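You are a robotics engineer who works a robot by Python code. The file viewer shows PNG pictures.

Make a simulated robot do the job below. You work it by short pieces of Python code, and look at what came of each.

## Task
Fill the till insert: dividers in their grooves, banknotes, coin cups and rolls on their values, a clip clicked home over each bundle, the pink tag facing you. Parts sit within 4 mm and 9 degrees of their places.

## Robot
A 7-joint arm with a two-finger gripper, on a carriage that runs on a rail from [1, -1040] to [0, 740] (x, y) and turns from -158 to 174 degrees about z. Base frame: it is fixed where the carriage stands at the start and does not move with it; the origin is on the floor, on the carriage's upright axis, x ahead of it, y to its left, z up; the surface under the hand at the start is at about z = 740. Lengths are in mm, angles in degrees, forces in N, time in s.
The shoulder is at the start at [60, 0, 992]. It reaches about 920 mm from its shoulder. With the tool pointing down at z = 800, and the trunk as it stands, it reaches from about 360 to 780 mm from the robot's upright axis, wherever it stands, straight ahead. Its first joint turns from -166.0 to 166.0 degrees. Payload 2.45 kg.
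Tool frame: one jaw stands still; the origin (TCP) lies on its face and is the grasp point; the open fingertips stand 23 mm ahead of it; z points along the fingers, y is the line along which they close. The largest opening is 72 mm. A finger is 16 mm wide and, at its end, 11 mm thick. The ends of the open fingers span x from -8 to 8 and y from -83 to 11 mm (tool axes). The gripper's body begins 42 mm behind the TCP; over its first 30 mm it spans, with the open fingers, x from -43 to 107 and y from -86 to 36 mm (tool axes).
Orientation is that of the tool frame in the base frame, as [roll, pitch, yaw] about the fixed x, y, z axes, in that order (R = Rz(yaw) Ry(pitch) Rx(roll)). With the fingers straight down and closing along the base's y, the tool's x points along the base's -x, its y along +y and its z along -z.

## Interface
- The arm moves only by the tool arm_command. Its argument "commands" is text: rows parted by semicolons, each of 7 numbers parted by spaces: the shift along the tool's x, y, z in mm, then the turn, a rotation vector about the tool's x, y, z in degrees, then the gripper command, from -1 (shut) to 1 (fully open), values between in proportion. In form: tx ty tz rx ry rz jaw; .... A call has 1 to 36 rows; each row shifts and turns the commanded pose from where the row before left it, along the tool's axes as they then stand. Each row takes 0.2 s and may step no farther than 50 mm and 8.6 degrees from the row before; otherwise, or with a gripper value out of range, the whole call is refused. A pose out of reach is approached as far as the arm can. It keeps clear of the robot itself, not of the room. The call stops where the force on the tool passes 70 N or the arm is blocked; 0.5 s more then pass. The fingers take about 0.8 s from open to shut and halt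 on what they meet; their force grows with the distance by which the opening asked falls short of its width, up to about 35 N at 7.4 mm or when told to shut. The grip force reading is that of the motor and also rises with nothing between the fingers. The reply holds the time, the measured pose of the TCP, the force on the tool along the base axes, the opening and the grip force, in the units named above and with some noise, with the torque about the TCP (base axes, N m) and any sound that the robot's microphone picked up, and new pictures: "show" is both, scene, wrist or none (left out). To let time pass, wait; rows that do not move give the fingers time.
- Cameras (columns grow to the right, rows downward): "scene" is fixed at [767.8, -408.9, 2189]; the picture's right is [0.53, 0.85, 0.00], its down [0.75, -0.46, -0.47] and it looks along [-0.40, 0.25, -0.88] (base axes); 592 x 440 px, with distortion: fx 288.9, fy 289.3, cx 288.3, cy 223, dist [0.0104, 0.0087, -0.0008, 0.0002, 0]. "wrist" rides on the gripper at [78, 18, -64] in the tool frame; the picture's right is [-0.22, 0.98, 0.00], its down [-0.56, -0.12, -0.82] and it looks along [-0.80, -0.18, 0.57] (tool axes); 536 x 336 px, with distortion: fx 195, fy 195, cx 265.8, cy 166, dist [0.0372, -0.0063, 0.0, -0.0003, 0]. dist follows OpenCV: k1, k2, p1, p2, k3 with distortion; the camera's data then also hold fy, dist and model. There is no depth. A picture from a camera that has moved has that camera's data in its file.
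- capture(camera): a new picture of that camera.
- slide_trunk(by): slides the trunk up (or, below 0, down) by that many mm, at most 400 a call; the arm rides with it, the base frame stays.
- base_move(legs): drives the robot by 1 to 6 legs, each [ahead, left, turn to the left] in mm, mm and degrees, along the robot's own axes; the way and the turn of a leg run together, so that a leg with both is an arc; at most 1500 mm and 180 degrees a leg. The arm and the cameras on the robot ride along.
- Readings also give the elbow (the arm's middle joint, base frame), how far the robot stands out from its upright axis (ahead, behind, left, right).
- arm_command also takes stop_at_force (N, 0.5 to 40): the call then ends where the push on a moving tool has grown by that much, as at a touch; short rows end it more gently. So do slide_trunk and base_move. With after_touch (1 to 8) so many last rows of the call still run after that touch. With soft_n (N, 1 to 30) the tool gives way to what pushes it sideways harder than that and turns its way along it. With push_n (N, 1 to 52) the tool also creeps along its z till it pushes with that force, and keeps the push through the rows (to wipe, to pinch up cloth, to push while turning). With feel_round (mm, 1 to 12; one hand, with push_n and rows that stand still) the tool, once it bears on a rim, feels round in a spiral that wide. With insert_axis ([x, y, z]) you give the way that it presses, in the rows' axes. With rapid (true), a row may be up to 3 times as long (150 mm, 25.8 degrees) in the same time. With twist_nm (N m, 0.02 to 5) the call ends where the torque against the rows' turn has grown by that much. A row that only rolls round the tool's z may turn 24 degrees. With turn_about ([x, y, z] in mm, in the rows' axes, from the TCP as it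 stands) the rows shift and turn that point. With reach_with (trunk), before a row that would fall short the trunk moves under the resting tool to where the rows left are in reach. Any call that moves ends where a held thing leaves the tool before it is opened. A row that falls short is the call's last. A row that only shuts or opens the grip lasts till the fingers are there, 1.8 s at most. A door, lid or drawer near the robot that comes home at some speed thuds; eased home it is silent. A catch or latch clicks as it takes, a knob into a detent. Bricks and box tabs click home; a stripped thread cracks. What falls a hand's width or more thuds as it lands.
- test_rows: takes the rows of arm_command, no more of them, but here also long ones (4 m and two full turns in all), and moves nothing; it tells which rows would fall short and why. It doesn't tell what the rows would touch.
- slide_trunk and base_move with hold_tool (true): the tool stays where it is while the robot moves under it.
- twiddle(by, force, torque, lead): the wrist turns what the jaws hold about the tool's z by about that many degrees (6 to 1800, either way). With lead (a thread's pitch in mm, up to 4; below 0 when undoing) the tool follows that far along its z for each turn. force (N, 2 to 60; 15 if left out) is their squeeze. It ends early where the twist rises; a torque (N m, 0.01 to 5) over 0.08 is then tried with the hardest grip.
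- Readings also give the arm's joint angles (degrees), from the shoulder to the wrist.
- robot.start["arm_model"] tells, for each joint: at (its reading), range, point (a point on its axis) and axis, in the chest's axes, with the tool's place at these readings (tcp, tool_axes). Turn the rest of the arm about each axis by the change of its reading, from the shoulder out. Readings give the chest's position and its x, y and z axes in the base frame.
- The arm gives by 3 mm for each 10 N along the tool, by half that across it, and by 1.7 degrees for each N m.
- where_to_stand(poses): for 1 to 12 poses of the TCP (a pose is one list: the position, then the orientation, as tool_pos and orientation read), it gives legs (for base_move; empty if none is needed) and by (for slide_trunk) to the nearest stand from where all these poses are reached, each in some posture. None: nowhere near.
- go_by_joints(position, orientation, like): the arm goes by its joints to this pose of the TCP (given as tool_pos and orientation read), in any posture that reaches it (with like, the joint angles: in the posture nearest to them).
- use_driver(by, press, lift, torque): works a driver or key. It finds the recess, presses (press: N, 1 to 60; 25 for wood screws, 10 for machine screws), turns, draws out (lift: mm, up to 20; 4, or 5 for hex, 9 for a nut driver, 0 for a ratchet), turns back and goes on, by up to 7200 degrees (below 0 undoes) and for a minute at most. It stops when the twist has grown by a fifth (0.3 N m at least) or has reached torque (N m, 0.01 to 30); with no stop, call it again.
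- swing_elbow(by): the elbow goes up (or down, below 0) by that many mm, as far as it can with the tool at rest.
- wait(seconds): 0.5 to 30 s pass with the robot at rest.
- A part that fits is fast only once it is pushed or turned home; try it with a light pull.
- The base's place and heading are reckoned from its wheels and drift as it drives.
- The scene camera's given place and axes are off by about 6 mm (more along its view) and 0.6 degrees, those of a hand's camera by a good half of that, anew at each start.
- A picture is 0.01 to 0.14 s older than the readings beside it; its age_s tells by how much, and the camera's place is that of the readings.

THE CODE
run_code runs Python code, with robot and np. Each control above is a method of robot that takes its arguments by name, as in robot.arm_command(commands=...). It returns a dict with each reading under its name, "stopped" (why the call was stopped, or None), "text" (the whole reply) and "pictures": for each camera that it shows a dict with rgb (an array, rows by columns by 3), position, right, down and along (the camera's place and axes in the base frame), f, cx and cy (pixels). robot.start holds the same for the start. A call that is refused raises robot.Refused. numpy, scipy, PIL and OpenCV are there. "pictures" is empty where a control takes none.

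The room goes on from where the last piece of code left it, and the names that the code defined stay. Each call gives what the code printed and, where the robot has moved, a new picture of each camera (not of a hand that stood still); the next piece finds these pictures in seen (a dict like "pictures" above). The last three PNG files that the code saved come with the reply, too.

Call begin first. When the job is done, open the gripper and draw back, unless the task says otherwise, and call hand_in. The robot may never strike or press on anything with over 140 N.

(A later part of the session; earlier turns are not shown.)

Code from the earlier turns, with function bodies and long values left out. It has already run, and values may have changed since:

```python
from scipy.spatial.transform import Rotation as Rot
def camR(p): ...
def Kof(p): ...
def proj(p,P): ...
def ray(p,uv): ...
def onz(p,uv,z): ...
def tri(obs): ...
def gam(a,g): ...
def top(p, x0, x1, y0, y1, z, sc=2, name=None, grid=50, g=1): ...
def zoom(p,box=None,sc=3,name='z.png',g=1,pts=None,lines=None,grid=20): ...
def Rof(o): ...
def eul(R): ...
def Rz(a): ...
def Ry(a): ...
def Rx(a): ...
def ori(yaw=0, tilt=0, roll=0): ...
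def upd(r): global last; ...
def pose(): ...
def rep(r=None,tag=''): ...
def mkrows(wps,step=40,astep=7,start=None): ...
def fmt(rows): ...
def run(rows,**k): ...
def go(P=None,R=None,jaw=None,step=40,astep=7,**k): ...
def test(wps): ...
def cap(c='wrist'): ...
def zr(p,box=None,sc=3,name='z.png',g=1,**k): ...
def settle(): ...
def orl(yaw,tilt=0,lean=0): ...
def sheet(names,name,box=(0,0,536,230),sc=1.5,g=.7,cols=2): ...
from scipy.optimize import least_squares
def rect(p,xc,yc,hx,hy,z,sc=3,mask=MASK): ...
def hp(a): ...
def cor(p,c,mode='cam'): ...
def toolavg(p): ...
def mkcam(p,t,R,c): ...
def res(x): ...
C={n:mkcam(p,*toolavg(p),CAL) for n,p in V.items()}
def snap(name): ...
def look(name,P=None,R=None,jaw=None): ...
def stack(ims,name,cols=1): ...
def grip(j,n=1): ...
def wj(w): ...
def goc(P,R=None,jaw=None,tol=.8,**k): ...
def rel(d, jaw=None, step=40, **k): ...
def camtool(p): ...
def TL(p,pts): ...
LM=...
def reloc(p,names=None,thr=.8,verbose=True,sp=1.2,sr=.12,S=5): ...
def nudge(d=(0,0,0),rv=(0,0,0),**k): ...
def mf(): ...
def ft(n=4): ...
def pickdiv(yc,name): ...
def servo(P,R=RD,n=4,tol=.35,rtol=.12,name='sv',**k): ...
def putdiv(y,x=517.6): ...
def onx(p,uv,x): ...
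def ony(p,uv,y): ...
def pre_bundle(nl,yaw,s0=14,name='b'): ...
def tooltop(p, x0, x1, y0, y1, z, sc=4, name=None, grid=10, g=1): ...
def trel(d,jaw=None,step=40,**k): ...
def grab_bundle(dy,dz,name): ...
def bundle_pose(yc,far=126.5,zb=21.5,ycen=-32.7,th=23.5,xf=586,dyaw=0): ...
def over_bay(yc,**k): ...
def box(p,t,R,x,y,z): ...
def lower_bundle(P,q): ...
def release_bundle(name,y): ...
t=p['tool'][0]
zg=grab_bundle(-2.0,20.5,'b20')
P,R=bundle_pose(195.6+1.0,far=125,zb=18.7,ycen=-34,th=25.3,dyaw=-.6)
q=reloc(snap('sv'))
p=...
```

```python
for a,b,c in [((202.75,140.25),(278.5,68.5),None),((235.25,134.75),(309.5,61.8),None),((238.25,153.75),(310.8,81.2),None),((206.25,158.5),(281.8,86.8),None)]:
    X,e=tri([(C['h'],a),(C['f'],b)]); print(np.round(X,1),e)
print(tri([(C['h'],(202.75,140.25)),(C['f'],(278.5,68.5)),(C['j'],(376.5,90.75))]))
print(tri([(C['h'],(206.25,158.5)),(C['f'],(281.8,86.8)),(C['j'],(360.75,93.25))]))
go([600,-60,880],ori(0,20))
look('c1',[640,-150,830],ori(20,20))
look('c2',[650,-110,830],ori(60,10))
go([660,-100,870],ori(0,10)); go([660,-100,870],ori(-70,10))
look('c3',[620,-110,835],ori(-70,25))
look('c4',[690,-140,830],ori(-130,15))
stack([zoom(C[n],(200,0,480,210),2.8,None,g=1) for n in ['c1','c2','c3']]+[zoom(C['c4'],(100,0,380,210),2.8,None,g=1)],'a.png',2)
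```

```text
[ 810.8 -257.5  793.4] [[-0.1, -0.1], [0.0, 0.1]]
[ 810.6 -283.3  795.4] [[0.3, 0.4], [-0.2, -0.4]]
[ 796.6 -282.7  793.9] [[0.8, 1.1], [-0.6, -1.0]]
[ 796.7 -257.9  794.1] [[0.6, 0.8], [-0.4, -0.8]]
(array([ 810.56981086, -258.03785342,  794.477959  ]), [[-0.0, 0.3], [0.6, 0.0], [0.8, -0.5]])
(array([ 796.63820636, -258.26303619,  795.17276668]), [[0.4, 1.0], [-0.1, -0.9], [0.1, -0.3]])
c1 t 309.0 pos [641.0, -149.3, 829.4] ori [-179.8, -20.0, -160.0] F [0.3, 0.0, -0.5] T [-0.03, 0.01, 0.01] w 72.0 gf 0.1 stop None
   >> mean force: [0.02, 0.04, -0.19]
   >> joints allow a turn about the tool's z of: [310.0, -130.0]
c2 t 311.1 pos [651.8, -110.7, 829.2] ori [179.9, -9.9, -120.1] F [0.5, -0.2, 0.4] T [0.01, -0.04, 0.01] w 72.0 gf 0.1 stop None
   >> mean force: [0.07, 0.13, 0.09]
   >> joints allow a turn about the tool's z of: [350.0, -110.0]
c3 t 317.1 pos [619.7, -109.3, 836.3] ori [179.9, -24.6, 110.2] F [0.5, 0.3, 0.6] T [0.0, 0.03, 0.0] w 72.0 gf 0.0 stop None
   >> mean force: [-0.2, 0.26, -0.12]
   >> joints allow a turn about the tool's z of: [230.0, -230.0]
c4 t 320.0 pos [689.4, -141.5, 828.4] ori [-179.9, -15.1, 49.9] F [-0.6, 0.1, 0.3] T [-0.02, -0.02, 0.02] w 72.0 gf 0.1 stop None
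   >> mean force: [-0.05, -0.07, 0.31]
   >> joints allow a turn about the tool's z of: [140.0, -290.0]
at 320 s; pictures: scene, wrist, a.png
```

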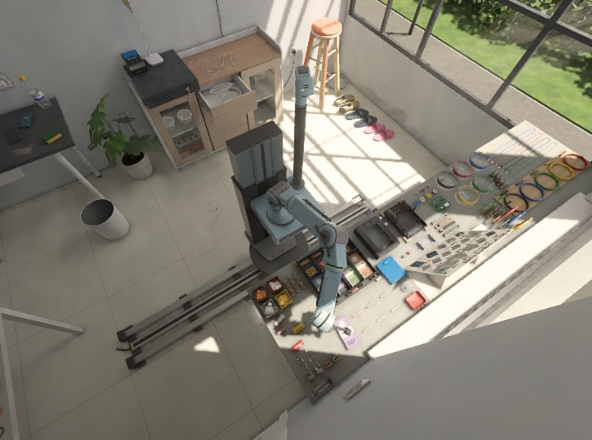

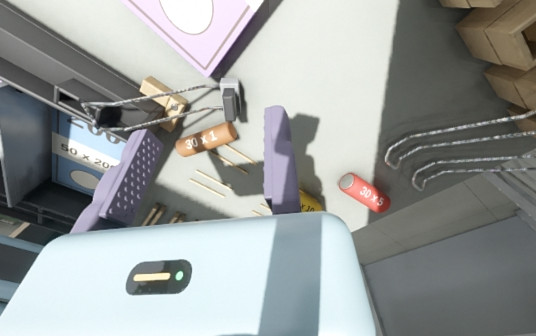

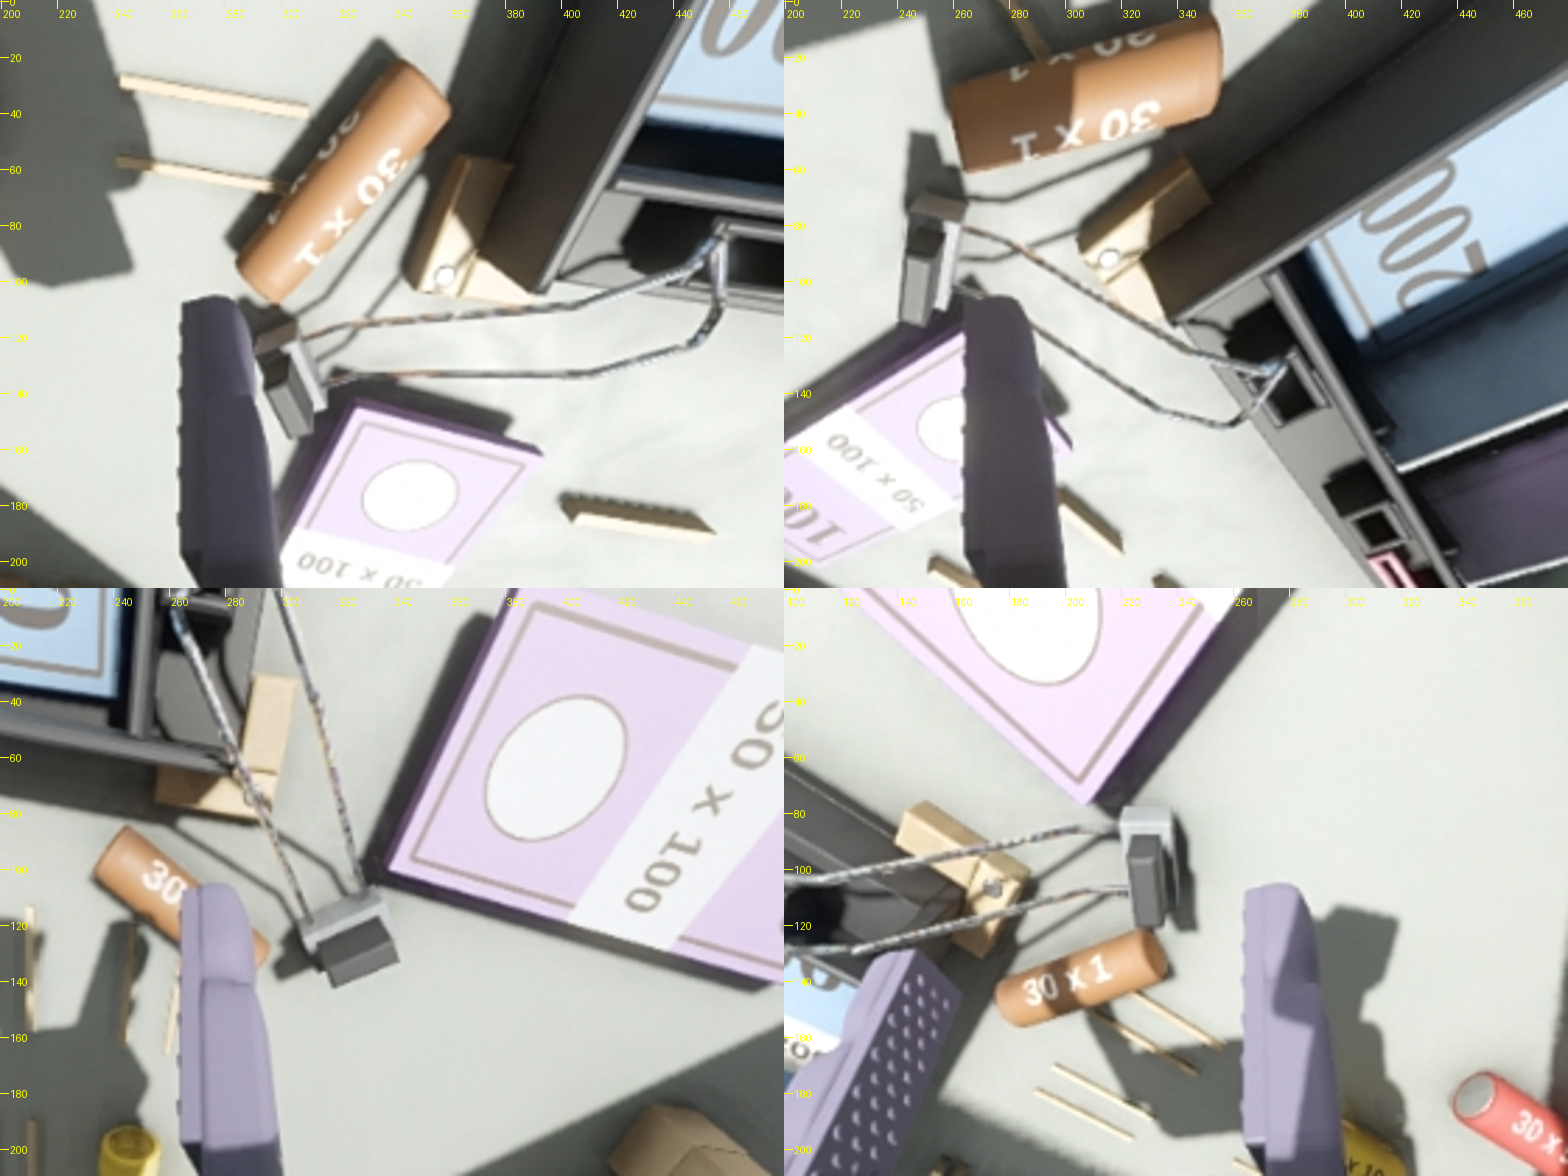

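```python
print(np.round(onx(C['f'],(285.8,86.2),796.6),1),np.round(onx(C['f'],(306.5,82.8),796.6),1))
print(tri([(C['f'],(298,168)),(C['j'],(222.5,68.3))]),tri([(C['f'],(312.5,165.5)),(C['j'],(224,90))]))
for uv in [(353.25,89),(337.5,89),(256.5,59.5),(232.5,59.5),(222.5,68.3)]: print('near',np.round(ony(C['j'],uv,-262),1))
for uv in [(338.25,108.75),(327.5,108.3),(254,81.3),(232.5,82.5),(224,90)]: print('far',np.round(ony(C['j'],uv,-279),1))
for uv in [(376.5,90.75),(360.75,93.25),(350,77),(368.25,75.75),(341,59.5),(358,58),(328,41.5),(344,41)]: print('head',np.round(ony(C['j'],uv,-257.8),1))
stack([zoom(C['j'],(320,0,440,130),6,None,g=.7,grid=10),zoom(C['i'],(280,30,360,150),6.5,None,g=.7,grid=10),zoom(C['h'],(185,35,325,110),5.5,None,g=.6,grid=10),zoom(C['g'],(255,50,395,125),5.5,None,g=.6,grid=10)],'a.png',2)
```

```text
[ 796.6 -261.5  787.1] [ 796.6 -280.3  780.6]
(array([ 708.90366935, -262.0720472 ,  754.73008769]), [[-0.0, -0.0], [-0.0, 0.0]]) (array([ 709.35536239, -279.1678966 ,  754.99741318]), [[0.3, 0.4], [0.5, -0.4]])
near [ 797.7 -262.   786.5]
near [ 785.3 -262.   784.9]
near [ 735.4 -262.   746.5]
near [ 717.7 -262.   745.4]
near [ 708.9 -262.   754.8]
far [ 793.4 -279.   787.8]
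far [ 784.6 -279.   785.9]
far [ 734.4 -279.   748.1]
far [ 716.9 -279.   747.8]
far [ 708.9 -279.   755.6]
head [ 809.3 -257.8  795.2]
head [ 795.8 -257.8  795.9]
head [ 796.6 -257.8  778.7]
head [ 812.2 -257.8  779.1]
head [ 799.7 -257.8  758.1]
head [ 815.6 -257.8  757.5]
head [ 799.9 -257.8  733.5]
head [ 815.2 -257.8  733.6]
at 320 s; pictures: a.png
```

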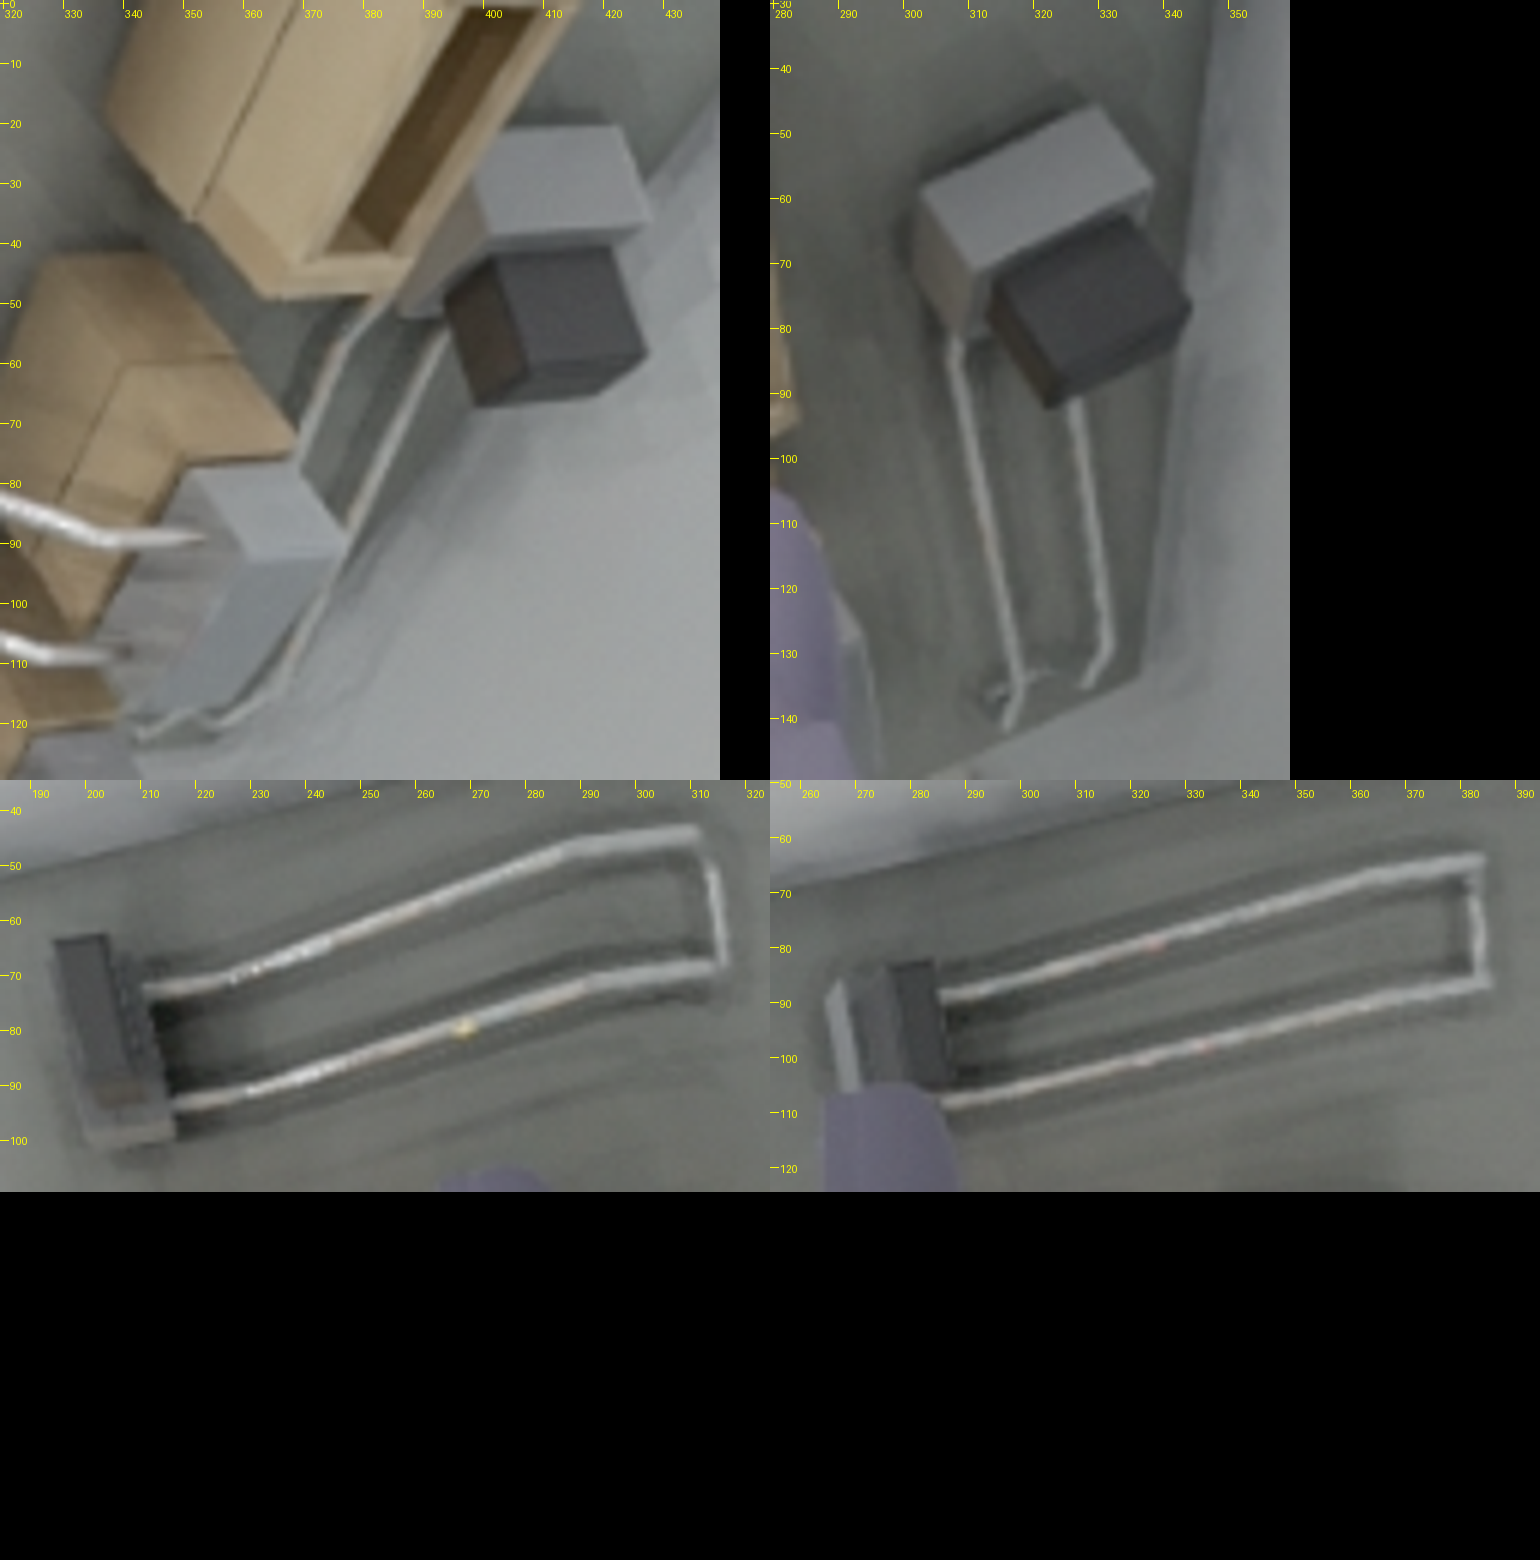

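```python
def clip_lines(t,R,px=4,py=10,pl=18):
    W=[(-7,-8),(-18.5,-8.5),(-68.7,-47.5),(-86.3,-48),(-94.7,-39.7)]
    w=[t+R@np.array([x,8.7,z]) for x,z in W]+[t+R@np.array([x,-8.7,z]) for x,z in W[::-1]]
    return box(None,t,R,(-7,7),(-13,13),(0,-16))+box(None,t,R,(-px,px),(-py,py),(-16,-16-pl))+[w]
def fitclip(ob,t0,R0,free=True,d0=(4,10,18)):
    def un(x): return x[:3],Rot.from_rotvec(np.radians(x[3:6])).as_matrix()@R0
    def res(x):
        t,R=un(x); d=x[6:9]; o=[]
        for n,f,uv in ob:
            o+=list(proj(C[n],t+R@np.array(f(*d) if callable(f) else f,float))-uv)
        return np.r_[o,(d-d0)*(.01 if free else 10)]
    so=least_squares(res,np.r_[t0,0,0,0,d0],loss='soft_l1'); print(np.round(so.x,2)); print(np.round(so.fun[:-3].reshape(-1,2),1).tolist())
    return (*un(so.x),so.x[6:9])
pl_=lambda sx,sy,e:(lambda a,b,c:(sx*a,sy*b,-16-e*c))
obD=[('j',(7,13,0),(422.5,20.3)),('j',(7,13,-16),(428.2,35.8)),('j',(7,-13,-16),(401.2,37)),('j',(-7,-13,-16),(385.8,52.5)),
('j',pl_(1,-1,0),(402.3,41.7)),('j',pl_(1,1,0),(421.5,40.3)),('j',pl_(1,-1,1),(407.8,61.2)),('j',pl_(1,1,1),(427.5,58.7)),('j',pl_(-1,-1,1),(399.2,67.5)),('j',pl_(-1,1,1),(419.2,65)),('j',pl_(-1,-1,0),(393.3,49.5)),
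('i',(7,-13,0),(302.6,58.3)),('i',(7,13,0),(330,45.3)),('i',(7,13,-16),(338.7,57.3)),('i',(7,-13,-16),(311,71.2)),('i',pl_(1,1,1),(344.4,76.4)),('i',pl_(-1,-1,1),(322.3,92.3)),
('h',pl_(1,1,1),(194.1,64)),('h',pl_(-1,1,1),(204,62.3)),('h',(-68.7,8.7,-47.5),(287.6,47.2)),('h',(-86.3,8.7,-48),(310.9,44.1)),('h',(-68.7,-8.7,-47.5),(291.8,71.8)),('h',(-86.3,-8.7,-48),(315.8,68.1)),
('g',pl_(1,1,1),(275.4,83.5)),('g',pl_(-1,1,1),(284.1,82.2)),('g',(-86.3,8.7,-48),(384,63.7)),('g',(-86.3,-8.7,-48),(385,86.2))]
R0=np.array([[0,1,0],[1,0,0],[0,0,-1.]])
tD,RDc,dd=fitclip(obD,[865,-245,742],R0); print(np.round(RDc,3))
LD=clip_lines(tD,RDc,*dd)
stack([zoom(C['j'],(320,0,440,130),6,None,g=.7,grid=10,lines=LD),zoom(C['i'],(280,30,360,150),6.5,None,g=.7,grid=10,lines=LD),zoom(C['h'],(185,35,325,110),5.5,None,g=.6,grid=10,lines=LD),zoom(C['g'],(255,50,395,125),5.5,None,g=.6,grid=10,lines=LD)],'a.png',2)
stack([zoom(C['c1'],(275,100,345,170),10,None,grid=10),zoom(C['c2'],(225,60,295,130),10,None,grid=10),zoom(C['c3'],(285,85,355,155),10,None,grid=10),zoom(C['c4'],(190,65,260,135),10,None,grid=10)],'b.png',2)
```

```text
[ 860.73 -246.17  739.68   19.48   -0.74    0.89    3.83    9.81   16.65]
[[-0.3, -0.1], [0.2, 1.8], [0.5, 1.9], [1.2, 0.3], [-0.8, 0.4], [-0.2, 0.8], [-0.0, -0.2], [0.3, 0.8], [-0.0, 0.3], [-0.8, 1.1], [-0.0, 0.2], [-0.7, -2.3], [-0.8, -2.1], [0.1, -1.0], [-0.3, -1.7], [0.3, -1.1], [-0.7, -1.0], [-0.1, -0.5], [0.1, 0.1], [0.5, -0.5], [-1.0, -0.3], [-0.4, -0.7], [-3.2, -0.2], [0.5, 0.6], [0.4, 0.7], [0.3, 1.3], [0.4, 0.6]]
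[[-0.017  1.     0.01 ]
 [ 0.943  0.013  0.334]
 [ 0.333  0.015 -0.943]]
at 320 s; pictures: a.png, b.png
```

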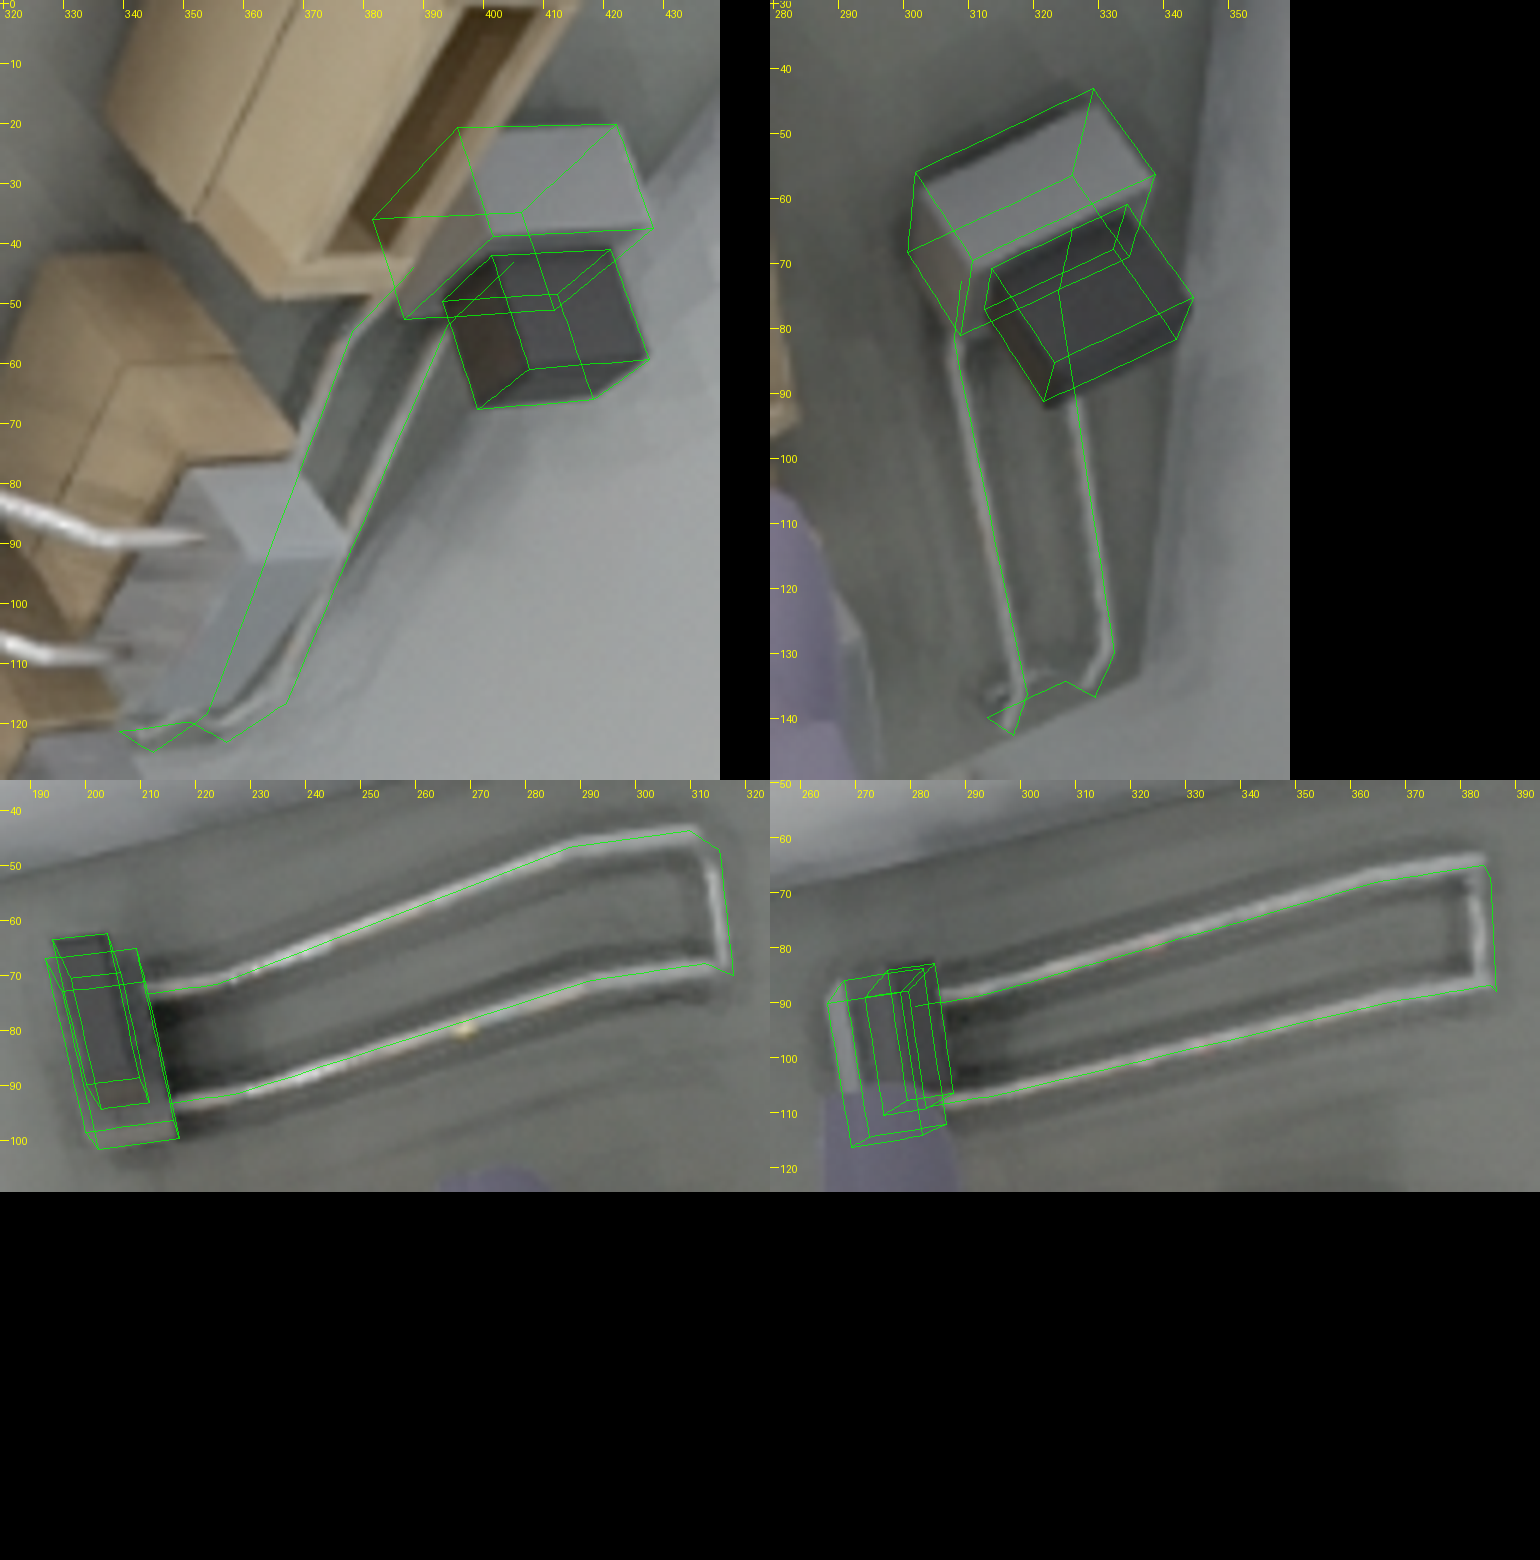

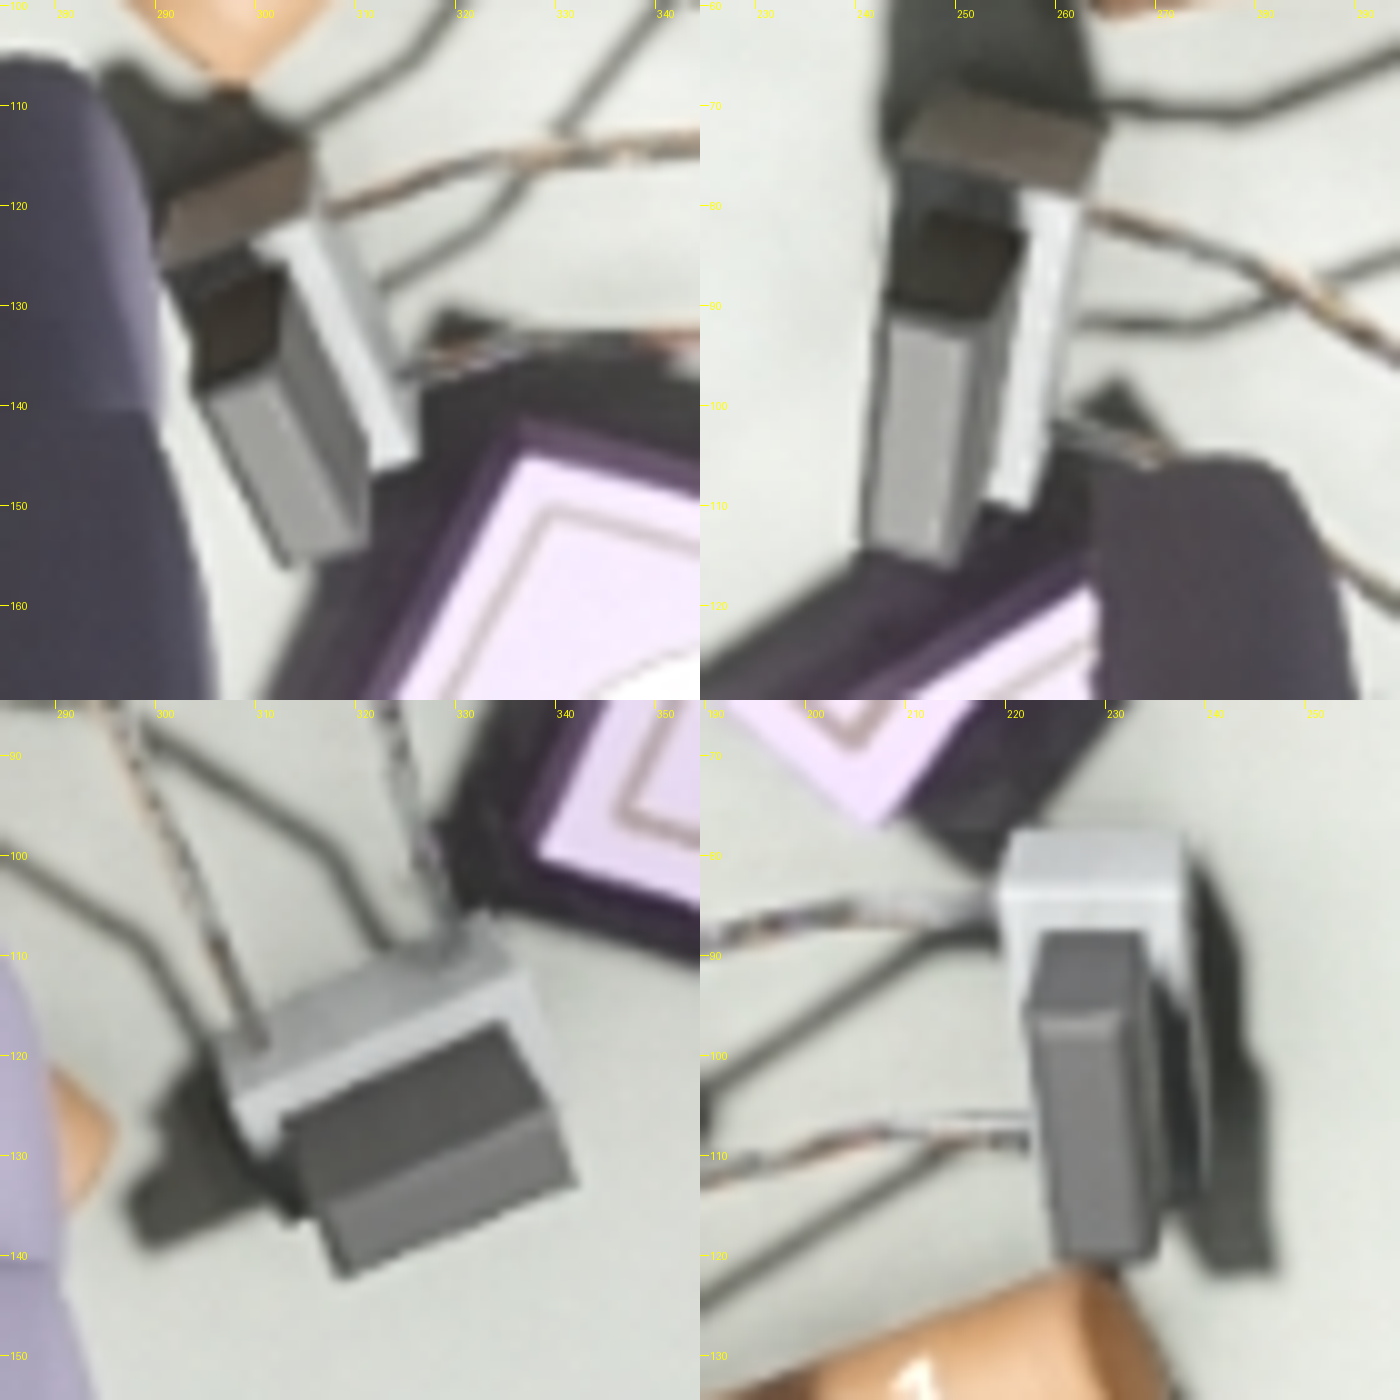

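```python
obC=[('c1',pl_(1,1,1),(294.5,139.3)),('c1',pl_(-1,1,1),(301.3,137)),('c1',pl_(-1,-1,1),(310.7,154.3)),('c1',pl_(1,-1,1),(303.3,156.5)),
('c1',(-7,13,-16),(305.3,121.3)),('c1',(-7,-13,-16),(316.5,145.5)),('c1',(7,13,-16),(290.3,126)),('c1',(-7,13,0),(305.5,113.5)),
('c2',pl_(1,1,1),(243.5,91)),('c2',pl_(-1,1,1),(252,91.7)),('c2',pl_(-1,-1,1),(250,116.3)),('c2',pl_(1,-1,1),(241.3,114.7)),
('c2',(-7,13,-16),(263,79.3)),('c2',(-7,-13,-16),(257.3,110.7)),('c2',(7,13,-16),(244,75)),('c2',(-7,13,0),(265.3,71.7)),
('c3',pl_(-1,1,1),(316.3,135.5)),('c3',pl_(-1,-1,1),(339.3,125)),('c3',pl_(1,-1,1),(342.5,133)),('c3',pl_(1,1,1),(318.7,142.5)),
('c3',(-7,13,-16),(307.5,124.5)),('c3',(-7,-13,-16),(336.7,111.5)),('c3',(-7,-13,0),(333.3,105.7)),('c3',(-7,13,0),(306,118.5)),
('c4',pl_(-1,-1,1),(222.5,96)),('c4',pl_(1,-1,1),(231.7,95.7)),('c4',pl_(-1,1,1),(224.7,120.5)),('c4',pl_(1,1,1),(234,120.5)),
('c4',(-7,-13,-16),(219.5,83.3)),('c4',(7,-13,-16),(238,83.3)),('c4',(-7,-13,0),(221,77.5)),('c4',(7,-13,0),(237.5,77.7))]
a=np.array([.62,-.78,0]);a/=np.linalg.norm(a); R0=np.array([a,np.cross([0,0,-1],a),[0,0,-1]]).T
tC,RC,dd=fitclip(obC,[660,-110,741],R0); print(np.round(RC,3), np.degrees(np.arctan2(RC[1,0],RC[0,0])))
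LC=clip_lines(tC,RC,*dd); print(np.round(LC[-1],1)); print(np.round(LC[0],1),np.round(LC[1],1))
stack([zoom(C[n],(200,0,480,210),2.8,None,g=1,lines=LC) for n in ['c1','c2','c3']]+[zoom(C['c4'],(60,0,340,210),2.8,None,g=1,lines=LC)],'a.png',2)
```

```text
[ 664.47 -115.56  739.8     4.84    4.43   -1.52    3.32    9.53   16.73]
[[0.1, 0.0], [1.0, -0.6], [0.4, 0.2], [0.4, 0.4], [0.1, 0.2], [-0.2, -0.0], [-0.1, 1.7], [0.2, 0.0], [0.0, -0.8], [0.7, 0.8], [-0.5, -0.3], [-0.2, -0.8], [-0.5, 0.2], [0.1, -0.4], [0.3, -0.1], [0.5, 0.0], [-0.2, 0.9], [0.2, 1.1], [-0.6, -0.1], [0.2, 0.2], [-0.0, 1.2], [0.3, 0.5], [-1.0, -0.4], [-0.9, -0.2], [-0.5, -0.2], [-0.3, 0.1], [0.7, -0.1], [-0.0, -0.2], [-0.4, -0.1], [-0.5, -0.1], [0.5, -0.5], [1.0, -0.7]]
[[ 0.597 -0.799 -0.076]
 [-0.794 -0.602  0.085]
 [-0.114  0.009 -0.993]] -53.06887609922845
[[ 653.9 -115.9  748.6]
 [ 647.1 -106.8  750.4]
 [ 620.1  -70.3  794.9]
 [ 609.7  -56.4  797.4]
 [ 604.   -49.   790.1]
 [ 617.9  -38.5  789.9]
 [ 623.6  -45.9  797.2]
 [ 634.   -59.8  794.7]
 [ 661.   -96.4  750.3]
 [ 667.8 -105.4  748.5]]
[[ 670.7 -102.2  740.5]
 [ 679.  -113.3  738.9]
 [ 658.3 -128.9  739.1]
 [ 649.9 -117.8  740.7]
 [ 670.7 -102.2  740.5]] [[ 671.9 -103.5  756.4]
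 [ 680.2 -114.7  754.8]
 [ 659.5 -130.3  755. ]
 [ 651.1 -119.2  756.6]
 [ 671.9 -103.5  756.4]]
at 320 s; pictures: a.png
```

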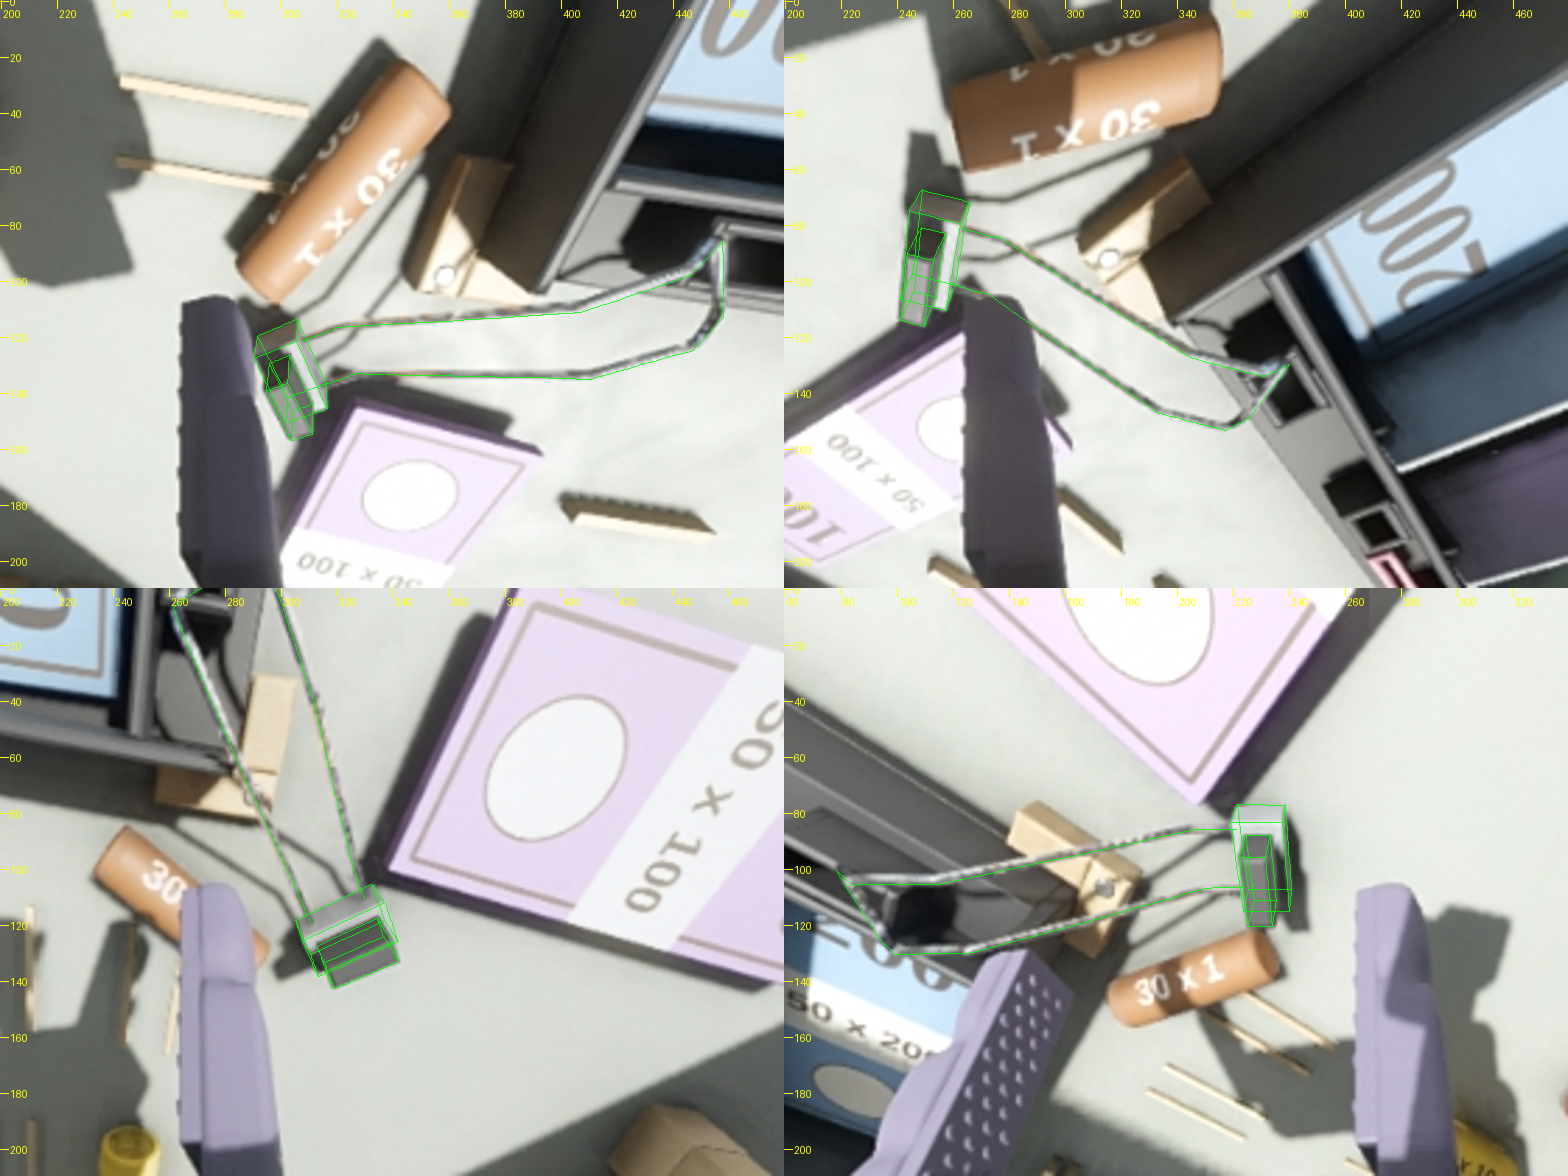

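```python
go([660,-100,880],ori(-70,10)); go([680,-40,880],ori(-6.5,0))
p,P=pre_bundle((677.2,-28.9),-6.5,s0=29)
t=p['tool'][0]; print(t); tooltop(p,-50,130,-110,30,t[2]-755,5,'a.png')
```

```text
target [706.3 -29.9   0. ] tool [706.1 -28.1 787.3]
[706.12317255 -28.12434491 787.34211878]
at 327 s; pictures: scene, wrist, a.png
```

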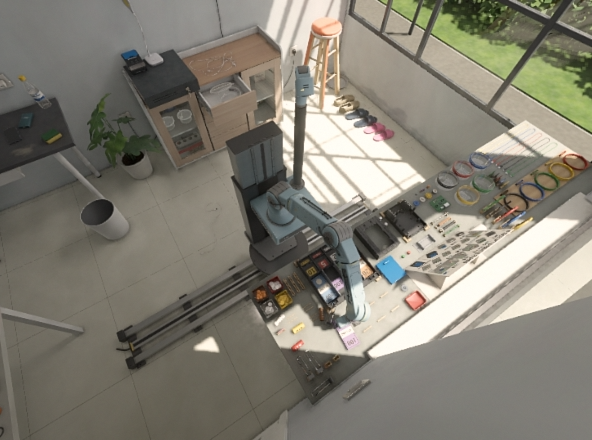

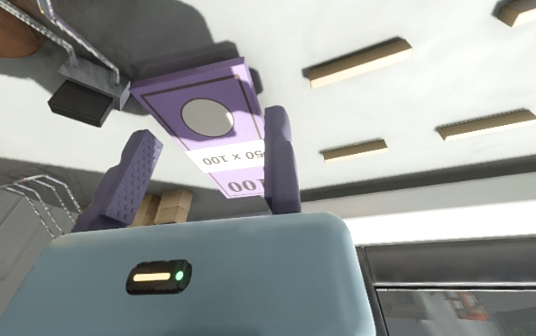

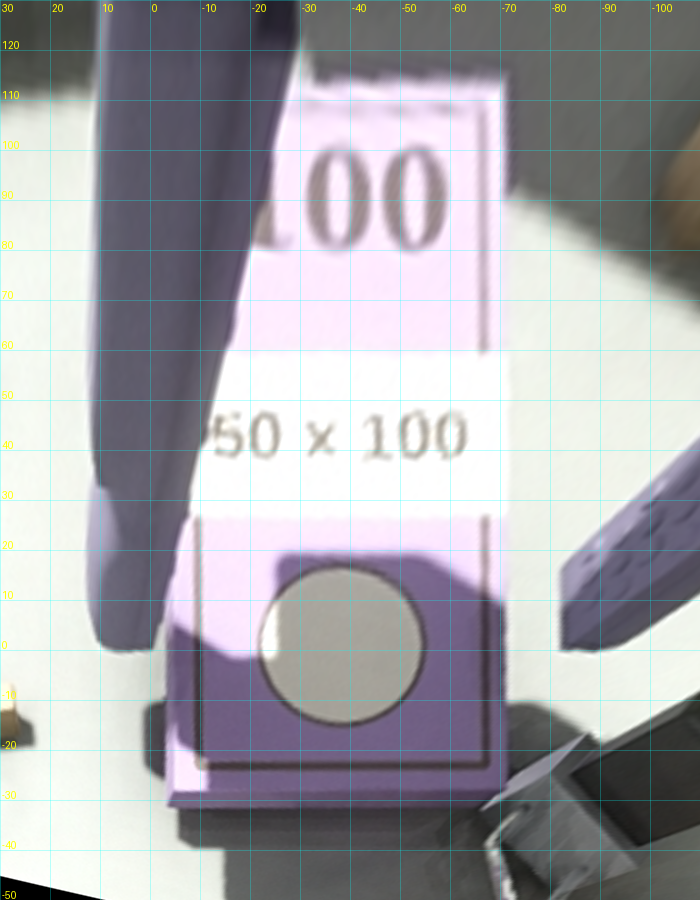

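```python
zg=grab_bundle(-2.3,18.0,'b100')
```

```text
pos [707.0, -33.9, 769.8] F [ 0.1 -0.2 -0.4] T [ 0.02  0.02 -0.01]
grip z 769.7712076681635 w 65.0
 t 333.5 pos [705.5, -31.4, 852.1] ori [-179.9, 0.2, 173.2] F [0.6, 0.6, -0.9] T [0.03, 0.04, 0.0] w 65.0 gf 33.0 stop None
   >> mean force: [0.08, -0.4, -0.23]
   >> joints allow a turn about the tool's z of: [270.0, -170.0]
at 334 s; pictures: scene, wrist, a.png
```

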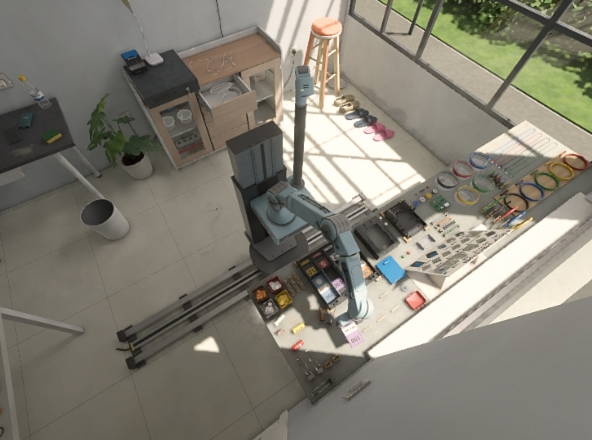

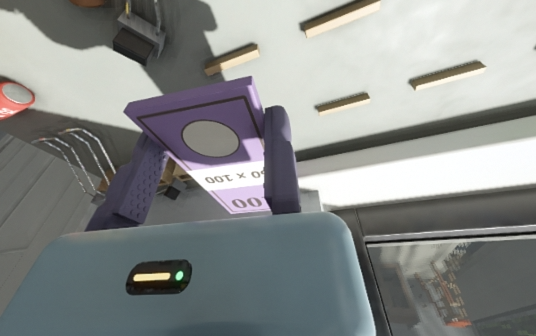

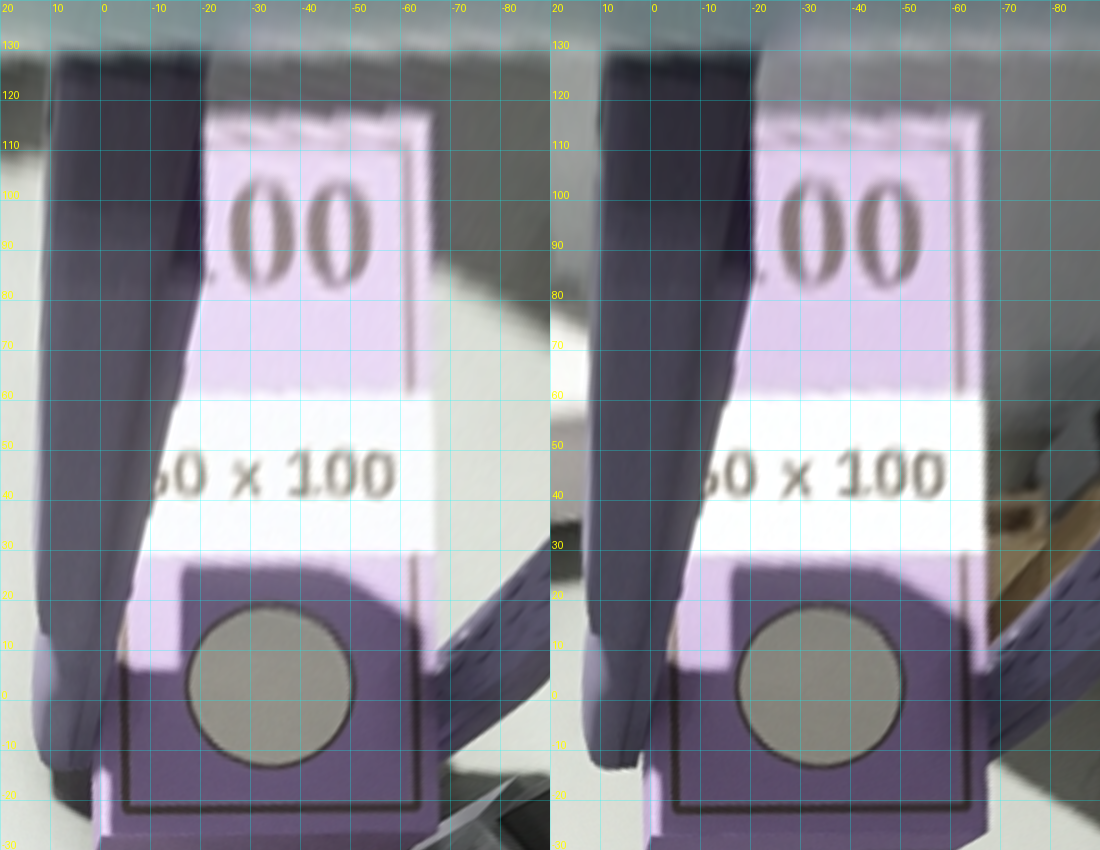

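```python
P,R,q=over_bay(42.8+1.0,far=112.2,zb=20.5,ycen=-31.7,dyaw=.7,th=28)
zoom(q,(60,0,460,230),3.5,'b.png',g=.7,lines=box(q,*q['tool'],(27.8,-112.2),(.5,-65.5),(13,20.5)))
if lower_bundle(P,q):
    nudge((0,0,.6)); p=release_bundle('b100done',-5); top(p,425,625,-90,160,754.5,5,'a.png',10,.8)
```

```text
[497.   76.6 818. ]
reloc [('10', 1.0, [0.0, 0.0]), ('s1', 0.81, [-0.0, 0.0])] 
  d [ 0.79 -0.5  -0.86 -0.   -0.01 -0.02] tool [496.57  76.37 864.85] rot [ 0.39 28.12 -0.88]
reloc [('s1', 0.81, [-0.0, -0.0])] 
  d [-0.16 -0.09 -0.25 -0.01  0.01  0.  ] tool [495.22  75.46 822.88] rot [ 0.41 28.22 -0.89]
err [ 1.7  1.1 -4.9]
  pos [499.1, 75.8, 819.4] F [-3.  -0.1  0.7] T [-0.04  0.13  0.  ]
  pos [498.9, 76.1, 818.9] F [-4.8 -0.2  2.3] T [-0.13  0.07 -0.02]
reloc [] 
  d [0. 0. 0. 0. 0. 0.] tool [497.96  76.13 818.34] rot [ 0.2  28.29 -1.04]
 t 342.7 pos [500.4, 77.4, 820.5] ori [179.7, -28.2, 179.6] F [0.6, 0.1, 0.0] T [-0.05, 0.0, -0.03] w 72.0 gf 0.1 stop None
   >> mean force: [-1.49, -0.44, 0.62]
   >> joints allow a turn about the tool's z of: [300.0, -190.0]
b100done t 345.3 pos [478.4, -3.0, 878.9] ori [179.9, -25.1, -180.0] F [-0.1, 0.2, 0.8] T [-0.02, 0.03, 0.03] w 72.0 gf 0.0 stop None
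   >> mean force: [0.37, -0.09, 0.2]
   >> joints allow a turn about the tool's z of: [310.0, -190.0]
reloc [('10', 0.99, [-0.0, 0.0])] 
  d [ 0.35 -0.43  0.05 -0.01 -0.01  0.01] tool [478.1   -3.81 878.87] rot [ 0.05 25.09 -0.  ]
at 345 s; pictures: scene, wrist, b.png, a.png
```

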